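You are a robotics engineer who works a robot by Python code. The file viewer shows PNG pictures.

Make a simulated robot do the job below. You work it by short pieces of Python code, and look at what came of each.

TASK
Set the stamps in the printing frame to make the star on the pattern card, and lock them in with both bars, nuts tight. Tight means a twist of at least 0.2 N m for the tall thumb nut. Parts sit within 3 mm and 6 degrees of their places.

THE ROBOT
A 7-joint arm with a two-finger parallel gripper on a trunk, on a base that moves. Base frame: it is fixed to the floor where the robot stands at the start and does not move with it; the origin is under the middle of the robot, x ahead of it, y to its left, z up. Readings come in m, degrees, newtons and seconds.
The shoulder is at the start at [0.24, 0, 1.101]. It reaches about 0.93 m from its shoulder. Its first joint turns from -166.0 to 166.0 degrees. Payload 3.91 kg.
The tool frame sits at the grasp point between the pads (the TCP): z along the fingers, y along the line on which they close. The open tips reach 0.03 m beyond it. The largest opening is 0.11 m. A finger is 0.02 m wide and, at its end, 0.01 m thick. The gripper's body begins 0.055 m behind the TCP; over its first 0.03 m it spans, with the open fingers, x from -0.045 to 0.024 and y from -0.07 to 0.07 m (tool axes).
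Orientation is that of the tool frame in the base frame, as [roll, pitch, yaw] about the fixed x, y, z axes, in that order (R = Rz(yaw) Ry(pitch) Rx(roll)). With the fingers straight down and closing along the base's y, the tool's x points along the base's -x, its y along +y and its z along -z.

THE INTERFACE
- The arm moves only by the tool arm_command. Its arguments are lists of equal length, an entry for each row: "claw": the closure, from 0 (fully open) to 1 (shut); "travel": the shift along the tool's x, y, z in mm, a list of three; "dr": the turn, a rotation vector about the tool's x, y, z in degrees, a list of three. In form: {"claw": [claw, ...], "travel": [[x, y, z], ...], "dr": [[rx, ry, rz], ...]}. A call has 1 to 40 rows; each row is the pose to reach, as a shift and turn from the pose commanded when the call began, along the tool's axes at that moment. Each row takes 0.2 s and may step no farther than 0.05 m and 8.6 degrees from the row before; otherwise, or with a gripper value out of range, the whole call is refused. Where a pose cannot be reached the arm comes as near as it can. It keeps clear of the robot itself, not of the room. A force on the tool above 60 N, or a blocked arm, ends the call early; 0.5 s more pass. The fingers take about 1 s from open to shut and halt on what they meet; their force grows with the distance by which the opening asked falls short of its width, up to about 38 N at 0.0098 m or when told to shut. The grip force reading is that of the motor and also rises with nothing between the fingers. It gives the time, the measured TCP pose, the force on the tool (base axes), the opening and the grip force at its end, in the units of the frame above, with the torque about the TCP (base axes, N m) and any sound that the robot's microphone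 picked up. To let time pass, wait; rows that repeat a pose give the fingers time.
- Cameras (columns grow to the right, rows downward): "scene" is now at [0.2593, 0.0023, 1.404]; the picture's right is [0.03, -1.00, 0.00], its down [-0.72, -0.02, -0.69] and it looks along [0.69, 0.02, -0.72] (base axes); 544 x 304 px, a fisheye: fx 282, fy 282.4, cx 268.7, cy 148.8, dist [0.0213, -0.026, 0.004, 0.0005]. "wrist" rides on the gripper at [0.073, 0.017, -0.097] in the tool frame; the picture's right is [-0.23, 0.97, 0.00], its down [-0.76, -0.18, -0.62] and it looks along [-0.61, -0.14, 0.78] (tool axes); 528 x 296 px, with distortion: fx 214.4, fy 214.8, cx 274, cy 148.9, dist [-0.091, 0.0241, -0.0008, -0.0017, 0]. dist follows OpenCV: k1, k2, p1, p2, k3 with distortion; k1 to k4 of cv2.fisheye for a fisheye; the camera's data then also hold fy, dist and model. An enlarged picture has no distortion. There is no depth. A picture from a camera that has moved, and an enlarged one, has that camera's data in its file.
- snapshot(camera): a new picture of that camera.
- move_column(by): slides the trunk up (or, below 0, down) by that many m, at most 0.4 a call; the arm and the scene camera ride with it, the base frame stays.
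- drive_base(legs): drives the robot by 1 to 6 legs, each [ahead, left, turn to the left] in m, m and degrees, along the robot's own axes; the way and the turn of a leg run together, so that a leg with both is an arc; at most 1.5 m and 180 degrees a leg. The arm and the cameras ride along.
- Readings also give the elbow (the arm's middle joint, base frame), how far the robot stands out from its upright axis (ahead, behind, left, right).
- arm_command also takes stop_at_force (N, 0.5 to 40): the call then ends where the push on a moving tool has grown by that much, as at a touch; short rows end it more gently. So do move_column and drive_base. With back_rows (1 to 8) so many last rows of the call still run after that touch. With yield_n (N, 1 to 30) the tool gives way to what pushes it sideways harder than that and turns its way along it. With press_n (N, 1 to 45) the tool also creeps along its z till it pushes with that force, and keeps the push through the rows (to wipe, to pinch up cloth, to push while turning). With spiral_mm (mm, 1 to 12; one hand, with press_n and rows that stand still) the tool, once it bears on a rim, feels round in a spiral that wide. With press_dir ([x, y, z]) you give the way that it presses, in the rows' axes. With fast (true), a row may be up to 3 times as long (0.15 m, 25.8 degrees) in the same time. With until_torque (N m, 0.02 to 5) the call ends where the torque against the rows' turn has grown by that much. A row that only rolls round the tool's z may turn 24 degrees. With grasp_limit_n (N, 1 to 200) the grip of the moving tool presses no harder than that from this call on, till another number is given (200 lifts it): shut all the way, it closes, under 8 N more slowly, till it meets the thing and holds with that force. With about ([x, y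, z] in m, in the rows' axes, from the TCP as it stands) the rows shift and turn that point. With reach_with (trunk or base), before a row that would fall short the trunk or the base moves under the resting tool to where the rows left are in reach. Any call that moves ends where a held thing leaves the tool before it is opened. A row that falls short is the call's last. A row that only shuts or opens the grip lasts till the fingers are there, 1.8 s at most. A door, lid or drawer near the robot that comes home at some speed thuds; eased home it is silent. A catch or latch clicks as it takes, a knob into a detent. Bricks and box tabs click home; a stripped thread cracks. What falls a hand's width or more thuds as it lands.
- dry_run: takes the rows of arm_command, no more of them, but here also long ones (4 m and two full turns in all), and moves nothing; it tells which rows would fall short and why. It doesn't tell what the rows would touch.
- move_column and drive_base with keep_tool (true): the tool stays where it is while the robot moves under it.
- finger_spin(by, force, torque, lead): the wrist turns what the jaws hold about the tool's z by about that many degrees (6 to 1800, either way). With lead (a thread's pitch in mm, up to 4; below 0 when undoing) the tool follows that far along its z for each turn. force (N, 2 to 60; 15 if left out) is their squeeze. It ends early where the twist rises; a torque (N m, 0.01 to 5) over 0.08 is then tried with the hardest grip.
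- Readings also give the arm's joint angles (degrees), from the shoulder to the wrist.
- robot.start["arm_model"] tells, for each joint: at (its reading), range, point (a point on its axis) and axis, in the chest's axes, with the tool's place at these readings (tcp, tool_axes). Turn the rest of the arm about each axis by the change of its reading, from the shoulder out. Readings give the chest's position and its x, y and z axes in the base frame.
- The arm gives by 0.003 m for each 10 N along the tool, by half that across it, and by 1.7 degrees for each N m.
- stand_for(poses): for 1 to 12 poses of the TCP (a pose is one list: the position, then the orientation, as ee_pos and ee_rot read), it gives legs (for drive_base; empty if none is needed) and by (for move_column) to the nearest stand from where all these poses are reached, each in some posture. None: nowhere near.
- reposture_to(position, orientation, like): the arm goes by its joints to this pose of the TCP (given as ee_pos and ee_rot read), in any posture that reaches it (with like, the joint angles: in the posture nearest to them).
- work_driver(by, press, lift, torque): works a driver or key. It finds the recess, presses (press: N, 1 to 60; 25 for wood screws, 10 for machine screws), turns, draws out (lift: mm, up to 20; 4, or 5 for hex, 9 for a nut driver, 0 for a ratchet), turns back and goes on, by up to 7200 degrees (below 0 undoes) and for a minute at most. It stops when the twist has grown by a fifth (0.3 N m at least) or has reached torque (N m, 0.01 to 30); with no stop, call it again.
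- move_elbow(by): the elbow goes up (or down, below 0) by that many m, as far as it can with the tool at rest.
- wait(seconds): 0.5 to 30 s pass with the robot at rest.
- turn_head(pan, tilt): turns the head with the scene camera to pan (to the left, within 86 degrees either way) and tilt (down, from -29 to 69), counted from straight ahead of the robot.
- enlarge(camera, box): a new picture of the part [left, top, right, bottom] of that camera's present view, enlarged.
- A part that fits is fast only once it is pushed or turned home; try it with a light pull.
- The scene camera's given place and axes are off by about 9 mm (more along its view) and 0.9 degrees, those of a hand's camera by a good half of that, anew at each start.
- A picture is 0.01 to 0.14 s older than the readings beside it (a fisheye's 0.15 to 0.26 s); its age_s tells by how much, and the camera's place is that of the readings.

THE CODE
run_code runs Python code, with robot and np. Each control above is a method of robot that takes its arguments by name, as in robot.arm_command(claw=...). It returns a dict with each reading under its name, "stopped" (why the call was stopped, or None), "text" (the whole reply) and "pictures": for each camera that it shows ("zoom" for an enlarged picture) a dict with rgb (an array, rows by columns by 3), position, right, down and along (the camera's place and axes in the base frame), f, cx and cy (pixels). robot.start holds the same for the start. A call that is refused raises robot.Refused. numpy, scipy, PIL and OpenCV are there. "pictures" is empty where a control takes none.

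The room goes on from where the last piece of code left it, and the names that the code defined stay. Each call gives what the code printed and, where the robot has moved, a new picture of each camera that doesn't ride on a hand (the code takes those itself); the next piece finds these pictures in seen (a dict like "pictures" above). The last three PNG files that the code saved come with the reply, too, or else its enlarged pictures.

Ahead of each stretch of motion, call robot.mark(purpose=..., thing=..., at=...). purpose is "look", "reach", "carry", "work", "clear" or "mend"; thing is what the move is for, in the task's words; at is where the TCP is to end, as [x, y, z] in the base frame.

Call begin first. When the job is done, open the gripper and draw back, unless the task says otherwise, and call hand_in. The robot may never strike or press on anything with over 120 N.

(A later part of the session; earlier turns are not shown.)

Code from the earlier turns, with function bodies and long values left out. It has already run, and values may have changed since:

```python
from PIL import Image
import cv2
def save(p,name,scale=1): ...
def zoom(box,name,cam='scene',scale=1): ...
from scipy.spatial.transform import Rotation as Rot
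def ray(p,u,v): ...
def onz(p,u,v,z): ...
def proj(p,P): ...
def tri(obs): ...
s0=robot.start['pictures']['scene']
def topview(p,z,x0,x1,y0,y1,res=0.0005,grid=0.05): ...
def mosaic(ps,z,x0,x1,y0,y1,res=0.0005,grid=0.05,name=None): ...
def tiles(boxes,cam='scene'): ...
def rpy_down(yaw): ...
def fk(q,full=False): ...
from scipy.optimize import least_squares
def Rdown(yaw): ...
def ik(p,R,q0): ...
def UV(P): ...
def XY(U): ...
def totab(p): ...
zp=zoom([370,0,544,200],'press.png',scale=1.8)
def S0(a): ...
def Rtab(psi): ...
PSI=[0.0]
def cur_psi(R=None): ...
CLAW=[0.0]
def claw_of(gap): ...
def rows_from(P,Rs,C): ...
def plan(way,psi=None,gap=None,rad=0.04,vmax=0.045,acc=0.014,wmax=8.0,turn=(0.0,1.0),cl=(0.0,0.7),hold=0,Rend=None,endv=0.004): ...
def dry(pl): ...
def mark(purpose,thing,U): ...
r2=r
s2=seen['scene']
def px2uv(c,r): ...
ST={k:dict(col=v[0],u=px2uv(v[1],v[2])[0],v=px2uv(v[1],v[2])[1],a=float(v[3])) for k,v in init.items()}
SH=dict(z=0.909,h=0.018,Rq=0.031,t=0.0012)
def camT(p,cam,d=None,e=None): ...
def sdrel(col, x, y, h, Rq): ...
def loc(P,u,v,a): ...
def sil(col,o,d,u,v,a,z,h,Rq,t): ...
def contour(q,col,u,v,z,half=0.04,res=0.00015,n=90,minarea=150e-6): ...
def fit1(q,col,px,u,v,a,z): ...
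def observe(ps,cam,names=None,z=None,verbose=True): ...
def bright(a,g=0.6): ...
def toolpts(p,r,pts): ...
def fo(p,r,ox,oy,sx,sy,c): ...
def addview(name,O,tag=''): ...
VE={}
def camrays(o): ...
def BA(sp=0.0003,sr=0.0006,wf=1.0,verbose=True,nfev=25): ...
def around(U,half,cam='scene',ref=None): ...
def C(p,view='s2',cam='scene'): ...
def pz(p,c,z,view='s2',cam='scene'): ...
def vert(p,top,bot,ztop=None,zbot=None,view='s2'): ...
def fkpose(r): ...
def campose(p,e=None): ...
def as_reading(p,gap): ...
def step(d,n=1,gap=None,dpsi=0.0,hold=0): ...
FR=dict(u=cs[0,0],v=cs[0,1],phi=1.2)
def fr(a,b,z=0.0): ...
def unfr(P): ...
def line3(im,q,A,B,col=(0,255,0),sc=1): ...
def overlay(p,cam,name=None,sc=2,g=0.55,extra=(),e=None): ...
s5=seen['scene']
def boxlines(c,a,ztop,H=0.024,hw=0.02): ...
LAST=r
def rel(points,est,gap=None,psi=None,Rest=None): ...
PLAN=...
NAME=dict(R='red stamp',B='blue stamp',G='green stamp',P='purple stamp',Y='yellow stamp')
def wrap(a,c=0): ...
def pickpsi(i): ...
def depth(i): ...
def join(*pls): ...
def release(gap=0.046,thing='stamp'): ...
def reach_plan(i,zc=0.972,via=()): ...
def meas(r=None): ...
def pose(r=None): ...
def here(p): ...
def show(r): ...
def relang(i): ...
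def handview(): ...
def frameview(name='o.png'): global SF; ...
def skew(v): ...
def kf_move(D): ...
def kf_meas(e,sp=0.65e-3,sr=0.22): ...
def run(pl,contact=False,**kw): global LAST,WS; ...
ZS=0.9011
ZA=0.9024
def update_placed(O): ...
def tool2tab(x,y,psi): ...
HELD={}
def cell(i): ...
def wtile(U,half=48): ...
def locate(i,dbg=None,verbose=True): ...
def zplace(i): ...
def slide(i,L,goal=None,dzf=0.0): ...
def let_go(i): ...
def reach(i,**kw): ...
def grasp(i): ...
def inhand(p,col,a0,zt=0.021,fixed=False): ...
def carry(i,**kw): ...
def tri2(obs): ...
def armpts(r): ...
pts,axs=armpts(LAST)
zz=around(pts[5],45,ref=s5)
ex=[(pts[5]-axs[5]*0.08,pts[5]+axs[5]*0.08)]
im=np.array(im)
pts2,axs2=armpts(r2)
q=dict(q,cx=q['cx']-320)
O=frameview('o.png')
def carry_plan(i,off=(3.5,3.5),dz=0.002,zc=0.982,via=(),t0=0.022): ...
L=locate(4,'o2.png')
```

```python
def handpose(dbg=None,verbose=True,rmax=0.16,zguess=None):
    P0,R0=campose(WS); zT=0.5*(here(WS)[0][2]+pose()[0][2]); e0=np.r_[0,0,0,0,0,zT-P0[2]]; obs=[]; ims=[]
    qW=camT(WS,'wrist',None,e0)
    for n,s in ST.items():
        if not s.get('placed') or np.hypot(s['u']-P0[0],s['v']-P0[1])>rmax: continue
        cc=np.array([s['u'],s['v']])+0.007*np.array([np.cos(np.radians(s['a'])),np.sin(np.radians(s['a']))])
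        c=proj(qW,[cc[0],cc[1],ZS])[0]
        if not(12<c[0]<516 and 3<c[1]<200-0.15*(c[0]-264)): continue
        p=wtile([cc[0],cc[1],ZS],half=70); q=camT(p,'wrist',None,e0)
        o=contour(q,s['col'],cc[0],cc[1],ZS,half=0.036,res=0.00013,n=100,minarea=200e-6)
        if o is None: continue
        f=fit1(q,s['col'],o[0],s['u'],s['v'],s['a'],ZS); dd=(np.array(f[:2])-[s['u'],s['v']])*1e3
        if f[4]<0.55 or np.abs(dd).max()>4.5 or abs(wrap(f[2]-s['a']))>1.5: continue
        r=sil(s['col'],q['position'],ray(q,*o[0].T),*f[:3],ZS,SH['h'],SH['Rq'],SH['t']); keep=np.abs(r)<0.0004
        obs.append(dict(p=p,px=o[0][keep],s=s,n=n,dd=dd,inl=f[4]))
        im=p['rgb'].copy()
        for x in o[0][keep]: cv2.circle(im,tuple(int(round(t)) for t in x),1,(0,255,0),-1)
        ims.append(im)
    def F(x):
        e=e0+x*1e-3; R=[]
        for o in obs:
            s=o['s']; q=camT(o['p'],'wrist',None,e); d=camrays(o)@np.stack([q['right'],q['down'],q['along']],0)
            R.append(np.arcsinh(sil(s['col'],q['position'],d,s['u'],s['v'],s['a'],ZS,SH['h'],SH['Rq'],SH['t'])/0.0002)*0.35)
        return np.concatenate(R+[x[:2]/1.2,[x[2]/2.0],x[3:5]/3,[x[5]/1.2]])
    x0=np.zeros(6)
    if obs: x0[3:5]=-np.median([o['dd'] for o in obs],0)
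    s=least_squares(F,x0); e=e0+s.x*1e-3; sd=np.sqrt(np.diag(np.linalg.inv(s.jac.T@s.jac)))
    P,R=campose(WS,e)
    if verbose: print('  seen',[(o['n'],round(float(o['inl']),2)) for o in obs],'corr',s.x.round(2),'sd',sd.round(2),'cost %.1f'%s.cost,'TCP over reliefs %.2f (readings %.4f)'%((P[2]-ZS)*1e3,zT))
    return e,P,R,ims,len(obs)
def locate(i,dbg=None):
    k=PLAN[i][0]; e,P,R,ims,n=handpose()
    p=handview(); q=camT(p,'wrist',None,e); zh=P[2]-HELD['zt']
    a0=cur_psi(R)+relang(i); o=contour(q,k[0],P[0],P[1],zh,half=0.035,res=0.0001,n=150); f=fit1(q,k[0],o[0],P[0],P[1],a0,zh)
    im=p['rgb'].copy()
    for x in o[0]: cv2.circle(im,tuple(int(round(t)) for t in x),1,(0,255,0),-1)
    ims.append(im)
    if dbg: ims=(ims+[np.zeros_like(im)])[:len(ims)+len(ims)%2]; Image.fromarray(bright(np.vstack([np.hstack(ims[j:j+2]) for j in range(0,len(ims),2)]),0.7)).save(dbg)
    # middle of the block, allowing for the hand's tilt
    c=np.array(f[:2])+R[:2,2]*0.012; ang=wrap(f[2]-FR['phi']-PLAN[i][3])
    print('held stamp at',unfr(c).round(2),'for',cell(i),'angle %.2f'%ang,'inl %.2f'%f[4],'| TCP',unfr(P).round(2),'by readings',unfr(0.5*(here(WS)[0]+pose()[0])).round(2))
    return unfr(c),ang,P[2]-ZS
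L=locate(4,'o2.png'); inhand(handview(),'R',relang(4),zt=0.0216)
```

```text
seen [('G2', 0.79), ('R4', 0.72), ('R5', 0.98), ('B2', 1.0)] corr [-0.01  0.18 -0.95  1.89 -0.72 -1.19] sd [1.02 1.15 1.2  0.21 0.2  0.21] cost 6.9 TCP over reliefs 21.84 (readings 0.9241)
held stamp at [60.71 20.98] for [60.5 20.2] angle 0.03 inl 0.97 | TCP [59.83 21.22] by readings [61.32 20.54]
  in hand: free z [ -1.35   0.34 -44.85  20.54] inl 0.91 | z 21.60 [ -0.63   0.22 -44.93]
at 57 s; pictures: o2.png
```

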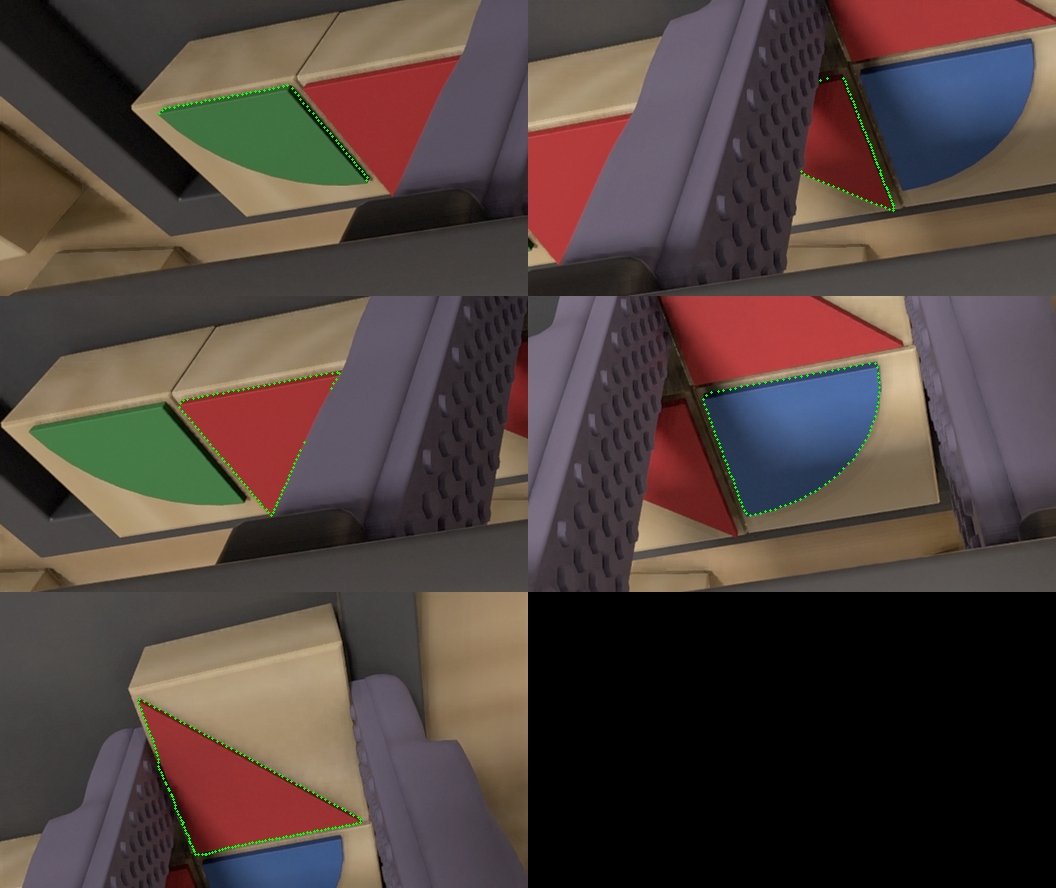

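```python
def slide(i,L,goal=None,dzf=0.0):
    c,ang,h=L; goal=cell(i) if goal is None else goal
    d=fr(*goal)-fr(*c); dz=zplace(i)-ZA+dzf-h; p0,R0=pose(); assert abs(dz)<0.005
    fs=[(0.5,0.25),(0.9,0.55),(1,1),(1,1)]
    pl=dict(P=[p0+d*a+np.array([0,0,dz*b]) for a,b in fs],Rs=[Rot.from_euler('z',-ang*min(1,2*a),degrees=True).as_matrix()@R0 for a,b in fs],C=[CLAW[0]]*4,psi=PSI[0]-ang)
    mark('carry',NAME[PLAN[i][0][0]],pl['P'][-1]); return run(pl,contact=True)
let_go(4); reach(5); O=frameview('o.png'); update_placed(O)
grasp(5); save(handview(),'w.png',2)
```

```text
meas-cmd [ 0.18 -0.18  0.5   0.13 -0.25 -0.19]
t 58.1 uvz [0.7407 0.6302 0.9245] psi 1.10 tilt [0.2 0.2] F [ 0.9 -0.6  0. ] T [-0.01, -0.02, 0.01] gap 0.0461 grip 0.1 q [1.9, 95.7, -91.7, 86.2, -84.4, 88.6, -96.7] elb [0.668 0.272 1.133]
   >> mean force: [0.0, 0.09, -0.37]
meas-cmd [ 1.16  1.07  0.61 -0.2   0.08 -0.06]
t 62.7 uvz [0.7731 0.2007 0.9219] psi -140.30 tilt [-0.01 -0.14] F [ 0.3  0.3 -1. ] T [0.01, -0.02, -0.03] gap 0.0539 grip 0.1 q [61.6, 102.3, -94.4, 110.6, -80.0, 81.9, 8.5] elb [ 0.512 -0.037  1.169]
G2 frame pos [ 20.44 141.23] angle -0.34 res 0.05 1.00
R4 frame pos [19.88 60.82] angle 0.01 res 0.07 1.00
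R5 frame pos [ 20.   100.98] angle -0.04 res 0.06 1.00
R7 frame pos [60.3  19.91] angle -0.02 res 0.05 1.00
B2 frame pos [20.18 20.5 ] angle 0.01 res 0.06 1.00
  in hand: free z [   0.99   -0.69 -134.75   23.71] inl 1.0 | z 24.83 [   1.52   -0.94 -134.72]
  height of TCP over the relief 24.83, wanted 24.57
meas-cmd [ 1.63  0.68  0.88 -0.19 -0.01 -0.  ]
t 63.5 uvz [0.772  0.2008 0.9224] psi -140.30 tilt [-0.01 -0.14] F [ 0.  -0.2  0.3] T [0.03, 0.0, 0.0] gap 0.0387 grip 30.2 q [61.8, 102.4, -94.3, 111.0, -80.0, 81.9, 8.6] elb [ 0.511 -0.043  1.173]
  in hand: free z [  -0.67    0.29 -134.72   23.59] inl 0.93 | z 24.77 [  -0.14    0.08 -134.72]
at 63 s; pictures: scene, o.png, w.png
```

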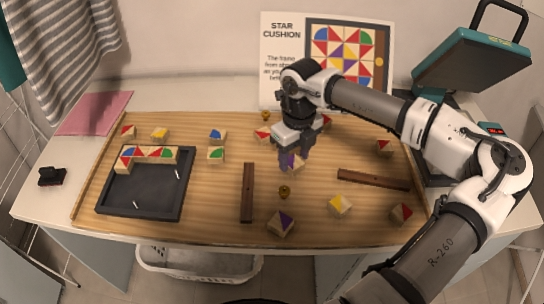

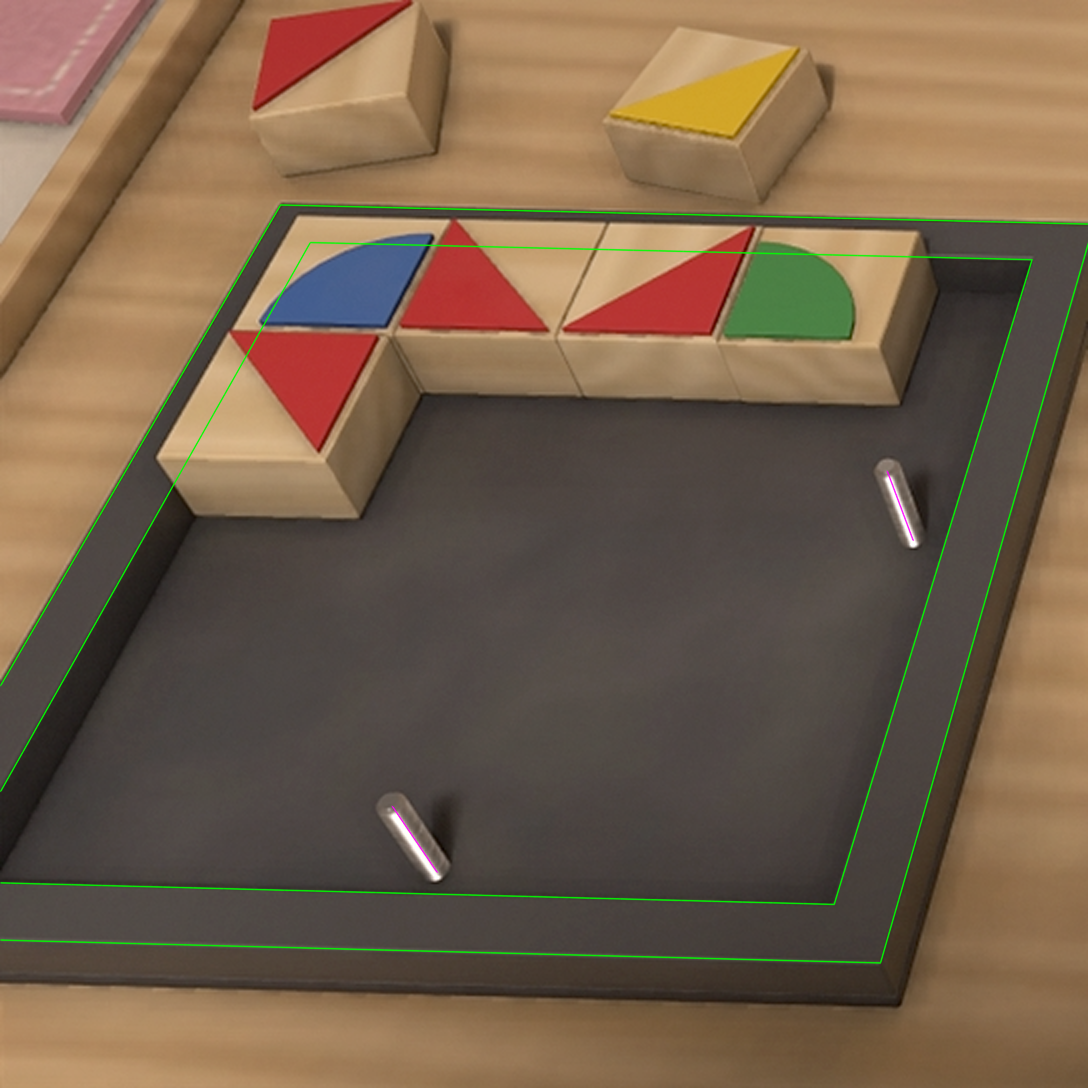

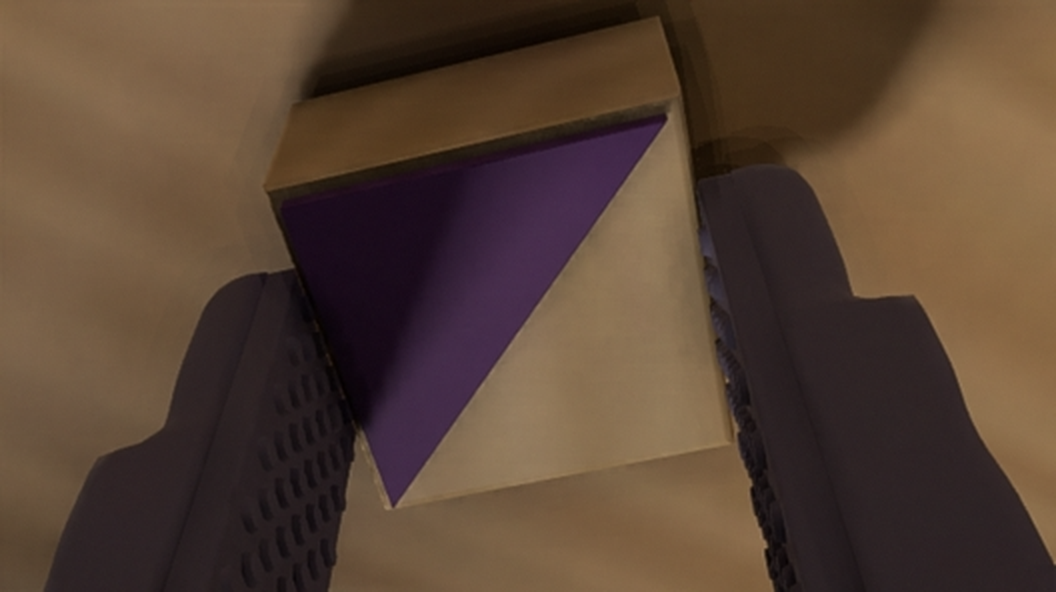

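```python
carry(5); L=locate(5,'o2.png'); inhand(handview(),'P',relang(5),zt=HELD['zt']); save(WS,'w.png',2)
```

```text
meas-cmd [-0.91 -1.18 -1.55  0.34  0.05  0.09]
t 68.1 uvz [0.7375 0.585  0.9343] psi 1.00 tilt [-0.01  0.4 ] F [-0.6  0.6 -0.7] T [0.01, -0.02, -0.01] gap 0.0387 grip 30.4 q [9.2, 96.4, -90.1, 93.3, -83.6, 89.2, -96.5] elb [0.668 0.231 1.138]
  seen [('G2', 0.7), ('R4', 0.82), ('R7', 0.65)] corr [ 0.7   0.02 -1.71  2.31 -0.12 -1.56] sd [1.09 1.18 1.19 0.18 0.25 0.21] cost 6.3 TCP over reliefs 31.58 (readings 0.9343)
held stamp at [62.52 64.84] for [60.5 60.5] angle -0.20 inl 0.91 | TCP [62.38 65.18] by readings [64.45 64.77]
  in hand: free z [  -0.68    0.36 -134.86   23.5 ] inl 0.91 | z 24.77 [  -0.11    0.15 -134.82]
at 68 s; pictures: scene, o2.png, w.png
```

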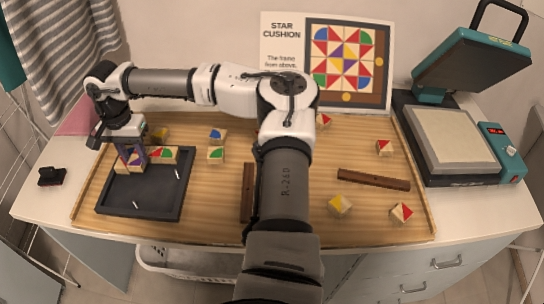

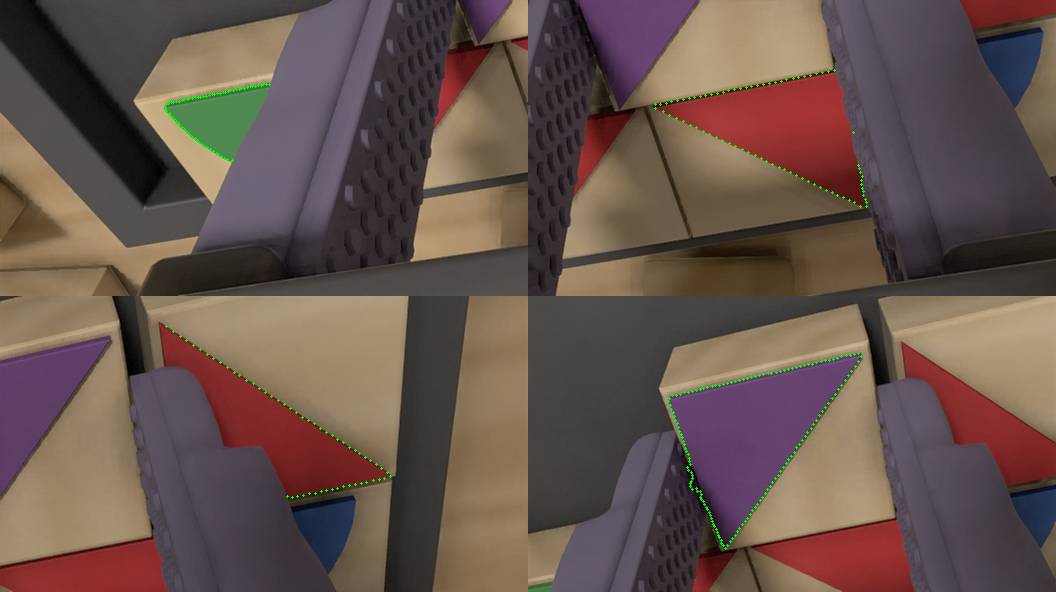

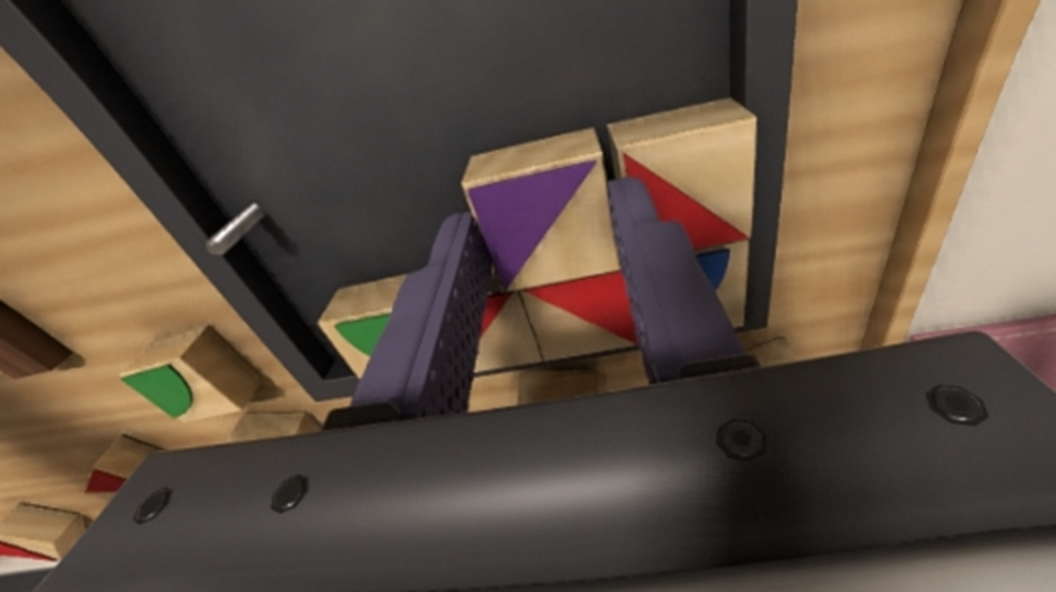

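```python
def occl_mask(p,gap,held=True,grow=0.0012):
    P,R=campose(p); q=camT(p,'wrist'); m=np.zeros(p['rgb'].shape[:2],np.uint8); g=grow
    boxes=[]
    for sg in (-1,1):
        boxes.append([(-0.0105-g,0.0105+g),(sg*(gap/2-g),sg*(gap/2+0.0115+g)),(-0.05,0.03+g)])
        boxes.append([(-0.0115-g,0.0115+g),(sg*(gap/2-g),sg*(gap/2+0.0175+g)),(-0.06,0.008)])
    boxes.append([(-0.03,0.026),(-0.072,0.072),(-0.058,-0.052)])
    if held:
        x0=-HELD['ih'][0]*1e-3; zt=HELD['zt']; boxes.append([(x0-0.02-g,x0+0.02+g),(-0.02-g,0.02+g),(zt,zt+0.025)])
    for b in boxes:
        c=np.array([[x,y,z] for x in b[0] for y in b[1] for z in b[2]]); uv=proj(q,P+c@R.T)
        cv2.fillConvexPoly(m,cv2.convexHull(np.clip(uv,-3e4,3e4).round().astype(np.int32)),1)
    return m
BIAS=[np.array([2.0,-0.4])]
def handpose(verbose=True,rmax=0.16,held=True):
    P0,R0=campose(WS); zT=0.5*(here(WS)[0][2]+pose()[0][2]); e0=np.r_[0,0,0,0,0,zT-P0[2]-(ZA-ZS)]; obs=[]; ims=[]
    qW=camT(WS,'wrist',None,e0)
    for n,s in ST.items():
        if not s.get('placed') or np.hypot(s['u']-P0[0],s['v']-P0[1])>rmax: continue
        cc=np.array([s['u'],s['v']])+0.007*np.array([np.cos(np.radians(s['a'])),np.sin(np.radians(s['a']))])
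        c=proj(qW,[cc[0],cc[1],ZS])[0]
        if not(12<c[0]<516 and 3<c[1]<203-0.15*(c[0]-264)): continue
        p=wtile([cc[0],cc[1],ZS],half=70); q=camT(p,'wrist',None,e0); m=occl_mask(p,LAST['finger_gap'],held)
        p2=dict(q); rgb=p['rgb'].copy(); er=cv2.erode(m,np.ones((9,9),np.uint8))>0; rgb[er]=(150,118,80); p2['rgb']=rgb
        o=contour(p2,s['col'],cc[0],cc[1],ZS,half=0.036,res=0.00013,n=120,minarea=60e-6)
        if o is None: continue
        ij=np.clip(o[0].round().astype(int),0,[m.shape[1]-1,m.shape[0]-1]); px=o[0][m[ij[:,1],ij[:,0]]==0]
        if len(px)<25: continue
        r=sil(s['col'],q['position'],ray(q,*px.T),s['u'],s['v'],s['a'],ZS,SH['h'],SH['Rq'],SH['t']); px=px[np.abs(r)<0.005]
        if len(px)<25: continue
        obs.append(dict(p=p,px=px,s=s,n=n,w=np.sqrt(min(1,o[2]/600e-6))))
    def res(x,o):
        s=o['s']; q=camT(o['p'],'wrist',None,e0+x*1e-3); d=camrays(o)@np.stack([q['right'],q['down'],q['along']],0)
        return sil(s['col'],q['position'],d,s['u'],s['v'],s['a'],ZS,SH['h'],SH['Rq'],SH['t'])
    def F(x,sc):
        R=[]
        for o in obs:
            r=res(x,o)/sc; R.append(np.sign(r)*np.sqrt(np.log1p(r*r))*0.35*o['w']*sc/0.0002)
        return np.concatenate(R+[x[:2]/1.2,[x[2]/2.0],x[3:5]/3,[x[5]/0.7]])
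    x=np.zeros(6)
    for sc in (0.002,0.0006,0.0002): s=least_squares(F,x,args=(sc,)); x=s.x
    e=e0+s.x*1e-3; sd=np.sqrt(np.diag(np.linalg.inv(s.jac.T@s.jac))); P,R=campose(WS,e); info=[]
    for o in obs:
        ok=np.abs(res(x,o))<0.00045; info.append((o['n'],len(ok),round(float(ok.mean()),2))); im=o['p']['rgb'].copy()
        for t,k in zip(o['px'],ok): cv2.circle(im,tuple(int(round(a)) for a in t),1,(0,255,0) if k else (0,255,255),-1)
        ims.append(im)
    if verbose: print('  seen',info,'corr',s.x.round(2),'sd',sd[3:].round(2),'TCP over reliefs %.2f (readings %.2f)'%((P[2]-ZS)*1e3,(zT-ZA)*1e3))
    return e,P,R,ims,len(obs)
L=locate(5,'o2.png')
```

```text
seen [('G2', 71, 1.0), ('R4', 40, 1.0), ('R7', 70, 1.0)] corr [ 0.32  0.03 -1.06  2.38 -0.16 -0.35] sd [0.29 0.38 0.34] TCP over reliefs 31.50 (readings 31.85)
held stamp at [62.45 64.9 ] for [60.5 60.5] angle -0.18 inl 0.89 | TCP [62.3  65.22] by readings [64.45 64.77]
at 68 s; pictures: o2.png
```

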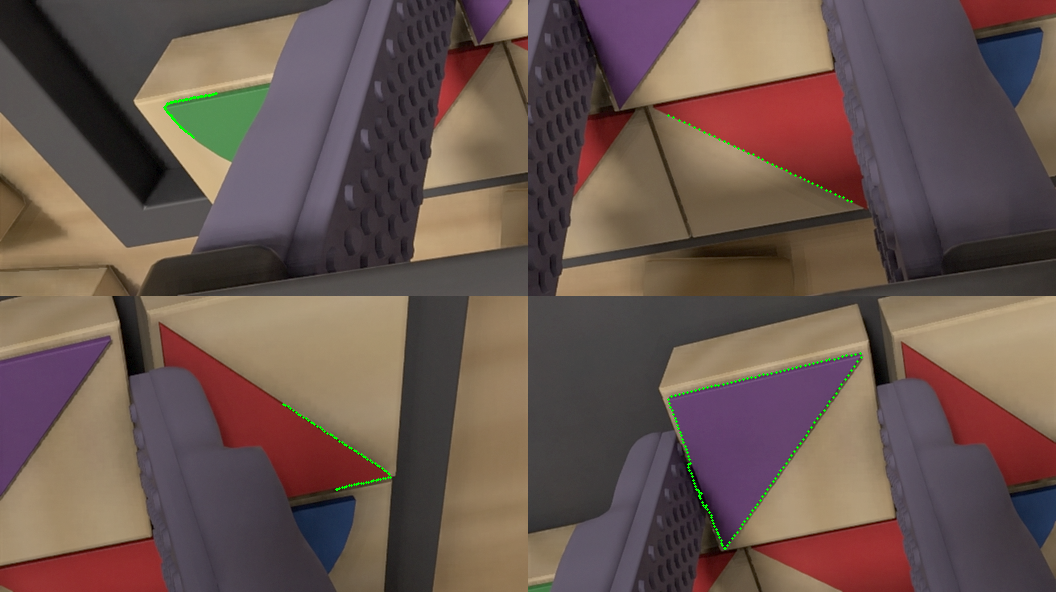

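```python
slide(5,L,goal=cell(5)+[-0.05,0.0]); L=locate(5,'o2.png')
```

```text
meas-cmd [ 0.4   0.09 -0.23  0.35 -0.   -0.21]
t 69.0 uvz [0.7406 0.5909 0.934 ] psi 0.90 tilt [-0.01  0.4 ] F [-0.9 -0.3 -0.9] T [-0.01, -0.01, 0.03] gap 0.0387 grip 30.4 q [8.4, 96.3, -90.2, 92.3, -83.7, 89.2, -96.7] elb [0.666 0.234 1.137]
  seen [('G2', 74, 1.0), ('R4', 78, 1.0)] corr [ 0.44 -0.04 -1.14  1.42 -0.56 -0.24] sd [0.3  0.27 0.28] TCP over reliefs 31.40 (readings 31.65)
held stamp at [60.39 60.21] for [60.5 60.5] angle -0.22 inl 0.90 | TCP [60.31 60.54] by readings [61.89 59.85]
at 69 s; pictures: scene, o2.png
```

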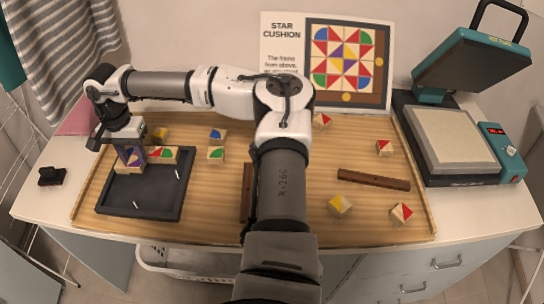

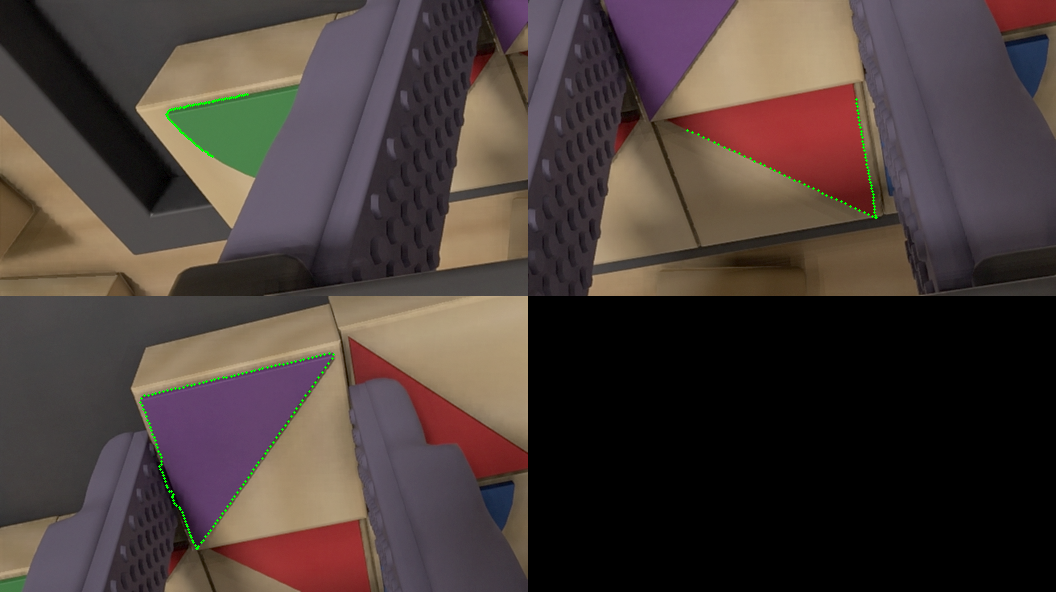

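```python
let_go(5); reach(6); O=frameview('o.png'); update_placed(O); save(WS,'w.png',1.5)
```

```text
meas-cmd [ 0.38  0.43 -0.8  -0.21  0.01 -0.19]
t 69.8 uvz [0.7406 0.5911 0.934 ] psi 0.90 tilt [ 0.  -0.3] F [-0.1  0.6  0.6] T [-0.02, -0.04, 0.02] gap 0.0458 grip 0.0 q [8.1, 96.5, -90.4, 92.0, -83.6, 89.6, -96.7] elb [0.671 0.235 1.141]
   >> mean force: [0.11, 0.24, -0.19]
meas-cmd [ 0.4  -0.26 -1.06  0.09 -0.03  0.04]
t 73.6 uvz [0.6579 0.099  0.9202] psi -50.40 tilt [0.08 0.06] F [ 0.4 -0.1  0.9] T [0.01, 0.03, 0.01] gap 0.0539 grip 0.0 q [87.6, 91.5, -86.6, 127.6, -86.7, 91.7, -89.2] elb [ 0.362 -0.104  1.108]
G2 frame pos [ 20.57 141.15] angle -0.23 res 0.04 1.00
P1 frame pos [60.97 60.15] angle -0.22 res 0.05 1.00
R4 frame pos [19.96 60.72] angle 0.06 res 0.05 1.00
R5 frame pos [ 20.11 100.94] angle -0.14 res 0.05 1.00
R7 frame pos [60.51 19.96] angle 0.07 res 0.06 1.00
B2 frame pos [20.34 20.47] angle 0.07 res 0.08 1.00
at 74 s; pictures: scene, o.png, w.png
```

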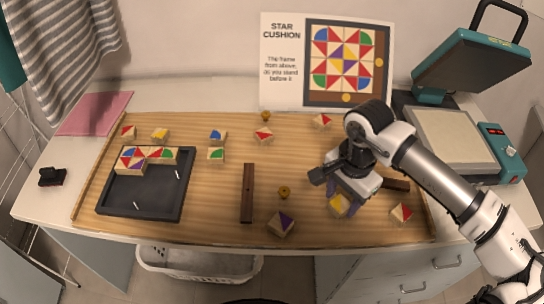

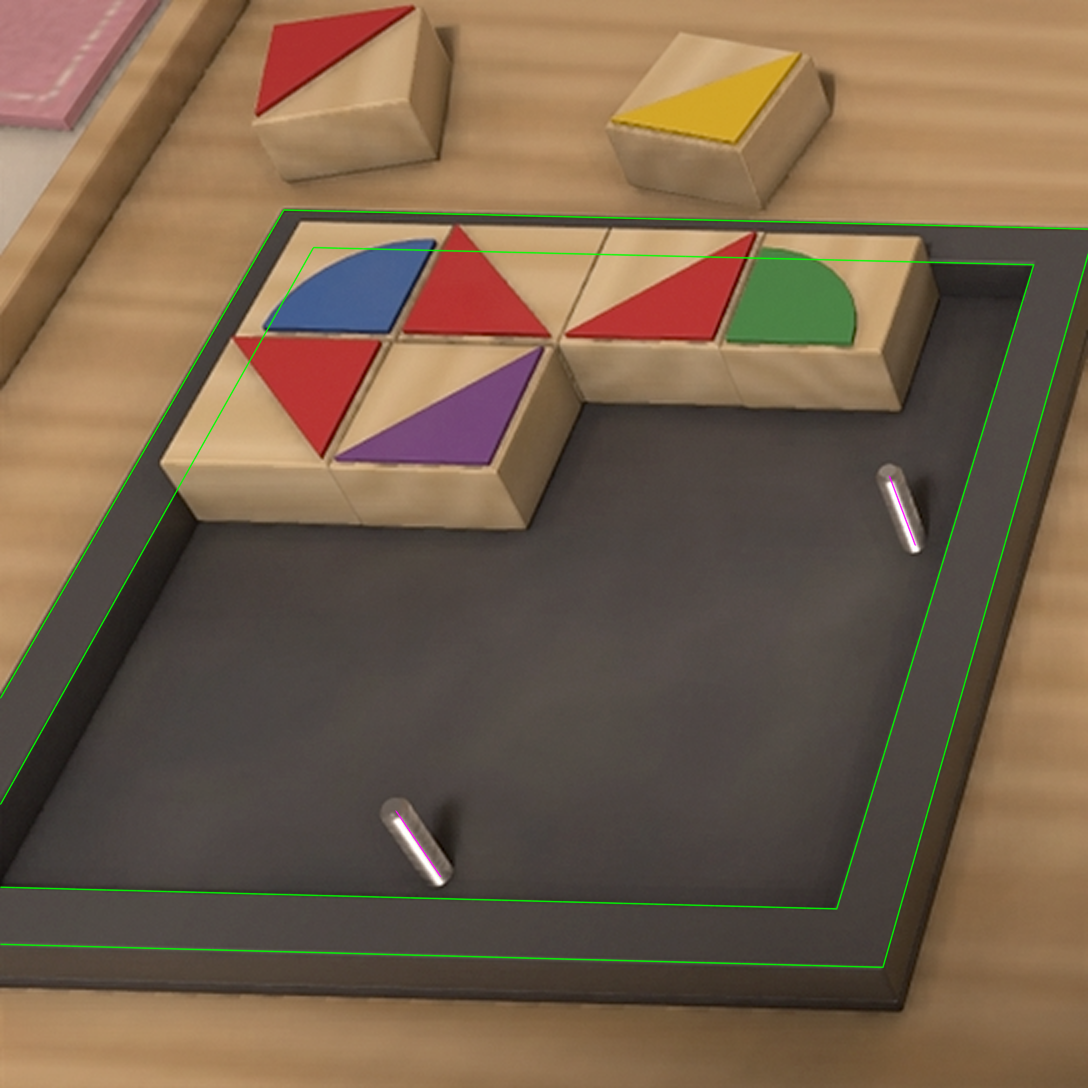

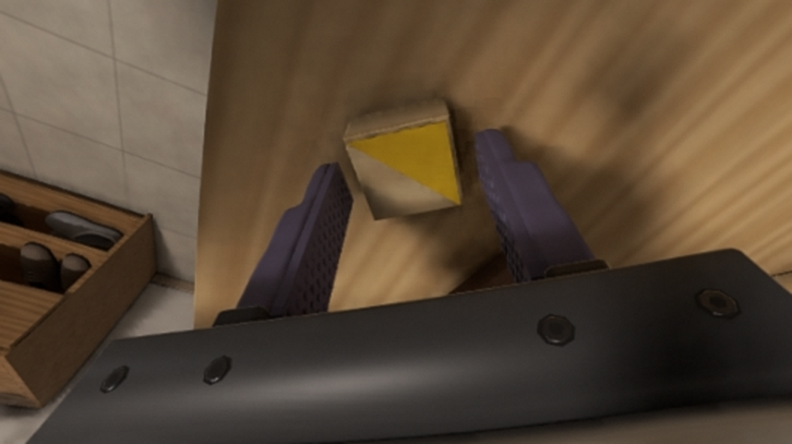

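```python
def setin(i,**kw):
    off=(4.8,3.2) if PLAN[i][4]==0 else (3.7,3.5)
    carry(i,off=off,**kw); L=locate(i)
    assert np.abs(L[0]-cell(i)-3.4).max()<2.8 and abs(L[1])<1.5
    slide(i,L,goal=cell(i)+[-0.1,0.05]); L=locate(i,'o2.png'); return L
grasp(6); L=setin(6)
```

```text
in hand: free z [ -1.21  -0.66 135.15  21.95] inl 1.0 | z 23.74 [ -0.45  -0.68 135.15]
  height of TCP over the relief 23.74, wanted 24.57
meas-cmd [-0.27  0.38 -0.61  0.02 -0.06  0.05]
t 74.5 uvz [0.6573 0.0996 0.9218] psi -50.40 tilt [0.08 0.06] F [ 0.8 -0.3  0.4] T [-0.01, 0.0, -0.02] gap 0.0389 grip 30.0 q [87.9, 91.6, -86.4, 127.9, -86.5, 91.8, -89.2] elb [ 0.359 -0.105  1.114]
  in hand: free z [ -0.61   0.13 135.14  23.11] inl 1.0 | z 24.50 [  0.     0.08 135.16]
meas-cmd [-0.45 -1.9  -0.89 -0.05  0.04  0.11]
t 78.0 uvz [0.7371 0.5448 0.9338] psi 1.10 tilt [ 0. -0.] F [-0.2  0.2 -1. ] T [0.0, 0.01, -0.04] gap 0.0389 grip 30.2 q [15.4, 96.6, -89.9, 99.0, -83.5, 89.1, -97.3] elb [0.665 0.192 1.141]
  seen [('G2', 68, 1.0), ('P1', 82, 1.0), ('R4', 65, 0.94), ('R5', 78, 1.0), ('R7', 120, 1.0), ('B2', 110, 1.0)] corr [ 1.08  0.14 -3.32  1.28  0.3   0.28] sd [0.16 0.21 0.16] TCP over reliefs 32.52 (readings 32.26)
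held stamp at [ 64.27 106.07] for [ 60.5 100.8] angle -0.03 inl 1.00 | TCP [ 64.24 106.03] by readings [ 65.6  105.19]
meas-cmd [-0.18 -0.81 -0.22 -0.04 -0.01  0.  ]
t 79.1 uvz [0.7405 0.5504 0.9332] psi 1.10 tilt [ 0. -0.] F [-0.3  0.   0.3] T [0.01, 0.0, -0.01] gap 0.0389 grip 30.3 q [14.4, 96.4, -90.1, 97.5, -83.6, 89.1, -97.7] elb [0.666 0.197 1.147]
  seen [('G2', 65, 1.0), ('P1', 75, 1.0), ('R5', 78, 1.0), ('R7', 120, 1.0), ('B2', 101, 1.0)] corr [ 0.9  -0.03 -2.39  0.83 -0.21  0.37] sd [0.15 0.21 0.18] TCP over reliefs 31.14 (readings 30.79)
held stamp at [ 60.05 100.16] for [ 60.5 100.8] angle -0.09 inl 1.00 | TCP [ 60.08 100.1 ] by readings [61.64 99.6 ]
at 79 s; pictures: scene, o2.png
```

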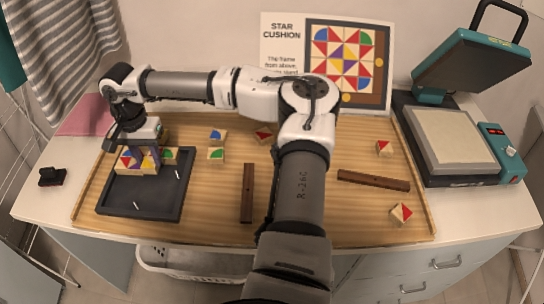

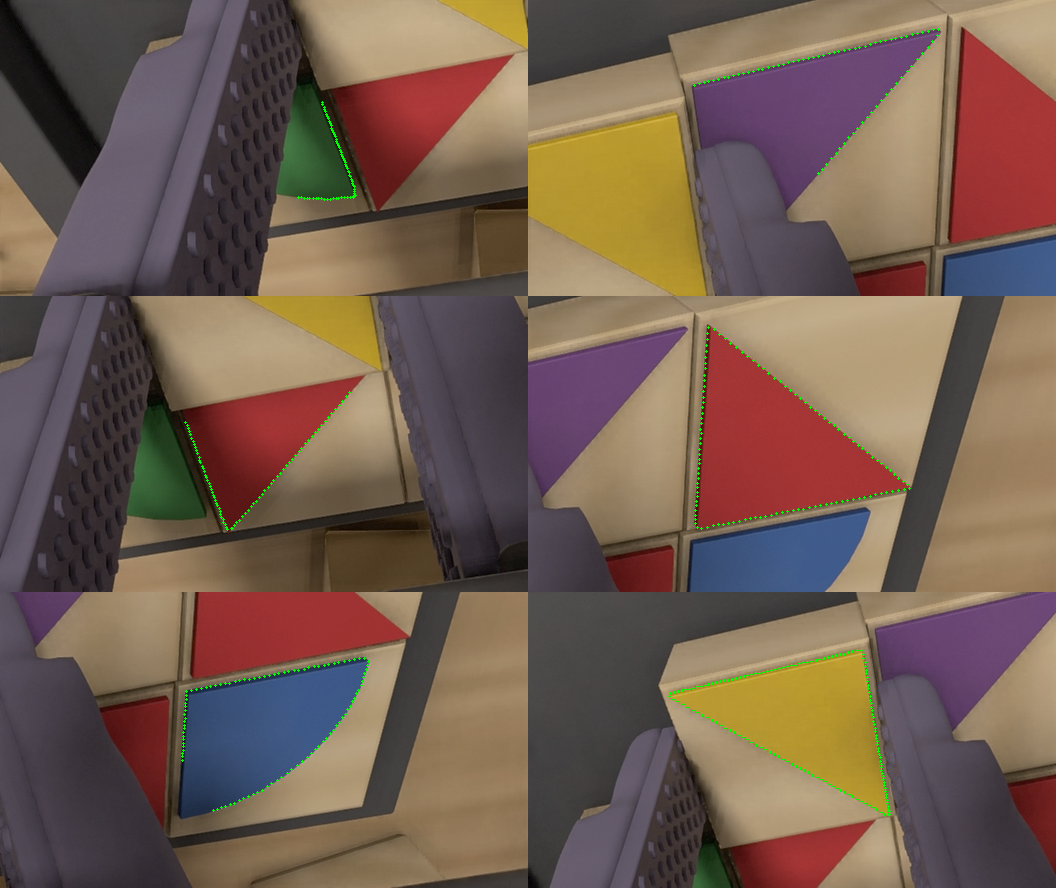

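```python
let_go(6); reach(7); O=frameview('o.png'); update_placed(O); save(WS,'w.png',1.5)
grasp(7); L=setin(7)
```

```text
meas-cmd [-0.14 -0.75 -0.37 -0.04 -0.01  0.  ]
t 79.9 uvz [0.7406 0.5505 0.933 ] psi 1.10 tilt [ 0. -0.] F [ 0.9 -0.  -0.6] T [-0.01, -0.04, 0.0] gap 0.0459 grip 0.0 q [14.4, 96.4, -90.1, 97.5, -83.6, 89.1, -97.8] elb [0.664 0.194 1.138]
   >> mean force: [-0.13, -0.08, -0.49]
meas-cmd [-0.28 -1.81  0.54  0.18  0.32 -0.07]
t 82.1 uvz [0.8634 0.6665 0.922 ] psi 16.30 tilt [-0.37  0.2 ] F [1.1 0.5 0.7] T [0.04, 0.01, 0.01] gap 0.0543 grip 0.1 q [-15.1, 93.4, -92.5, 43.1, -85.6, 90.7, -137.9] elb [0.648 0.379 1.122]
G2 frame pos [ 20.5  140.98] angle 0.02 res 0.08 0.71
P1 frame pos [61.02 59.74] angle -0.06 res 0.04 1.00
Y2 frame pos [ 60.4  100.15] angle -0.24 res 0.08 1.00
R4 frame pos [19.98 60.55] angle 0.04 res 0.05 1.00
R5 frame pos [ 19.98 100.77] angle -0.02 res 0.07 1.00
R7 frame pos [60.49 19.69] angle -0.04 res 0.06 1.00
B2 frame pos [20.34 20.28] angle -0.03 res 0.08 1.00
  in hand: free z [-0.47  2.46 45.4  23.83] inl 1.0 | z 24.79 [ 0.13  2.45 45.3 ]
  height of TCP over the relief 24.79, wanted 24.57
meas-cmd [ 0.35  0.24  0.28  0.2   0.22 -0.11]
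t 82.9 uvz [0.8649 0.6711 0.9222] psi 16.30 tilt [-0.28  0.23] F [-0.2 -0.1  0.4] T [0.01, 0.0, 0.01] gap 0.0392 grip 29.9 q [-15.8, 93.4, -92.5, 42.1, -85.6, 90.8, -138.1] elb [0.643 0.383 1.12 ]
  in hand: free z [-1.12 -0.09 45.16 23.96] inl 1.0 | z 24.60 [-0.71 -0.12 45.15]
meas-cmd [ 0.1   1.82  0.26  0.08 -0.01 -0.01]
t 85.5 uvz [0.7392 0.5081 0.9357] psi 1.00 tilt [-0.   0.1] F [-0.3 -0.6  0.6] T [0.03, 0.03, 0.01] gap 0.0392 grip 29.6 q [21.3, 96.0, -89.0, 103.4, -83.9, 89.5, -98.6] elb [0.658 0.153 1.14 ]
  seen [('G2', 48, 1.0), ('P1', 120, 1.0), ('Y2', 103, 1.0), ('R4', 120, 1.0), ('R7', 120, 1.0), ('B2', 120, 1.0)] corr [ 0.91  0.15 -3.78  0.35 -1.05  0.03] sd [0.16 0.17 0.17] TCP over reliefs 32.96 (readings 32.96)
held stamp at [ 64.56 143.49] for [ 60.5 141.1] angle -0.20 inl 1.00 | TCP [ 63.84 143.5 ] by readings [ 64.51 143.12]
meas-cmd [-0.44  0.82  1.04  0.07  0.1  -0.19]
t 86.4 uvz [0.7435 0.5095 0.9346] psi 1.10 tilt [-0.1  0.1] F [-1.  -1.1 -0.3] T [0.0, 0.06, -0.04] gap 0.0392 grip 30.0 q [20.8, 95.9, -89.2, 102.3, -84.0, 89.5, -99.3] elb [0.657 0.163 1.139]
  seen [('G2', 81, 0.96), ('P1', 120, 1.0), ('Y2', 111, 1.0), ('R4', 120, 0.93), ('R7', 120, 1.0), ('B2', 120, 1.0)] corr [ 1.1   0.12 -2.81  1.55 -0.92  0.36] sd [0.15 0.16 0.16] TCP over reliefs 31.54 (readings 31.21)
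held stamp at [ 60.69 141.23] for [ 60.5 141.1] angle -0.13 inl 1.00 | TCP [ 59.71 141.28] by readings [ 60.62 141.1 ]
at 86 s; pictures: scene, o.png, w.png, o2.png
```

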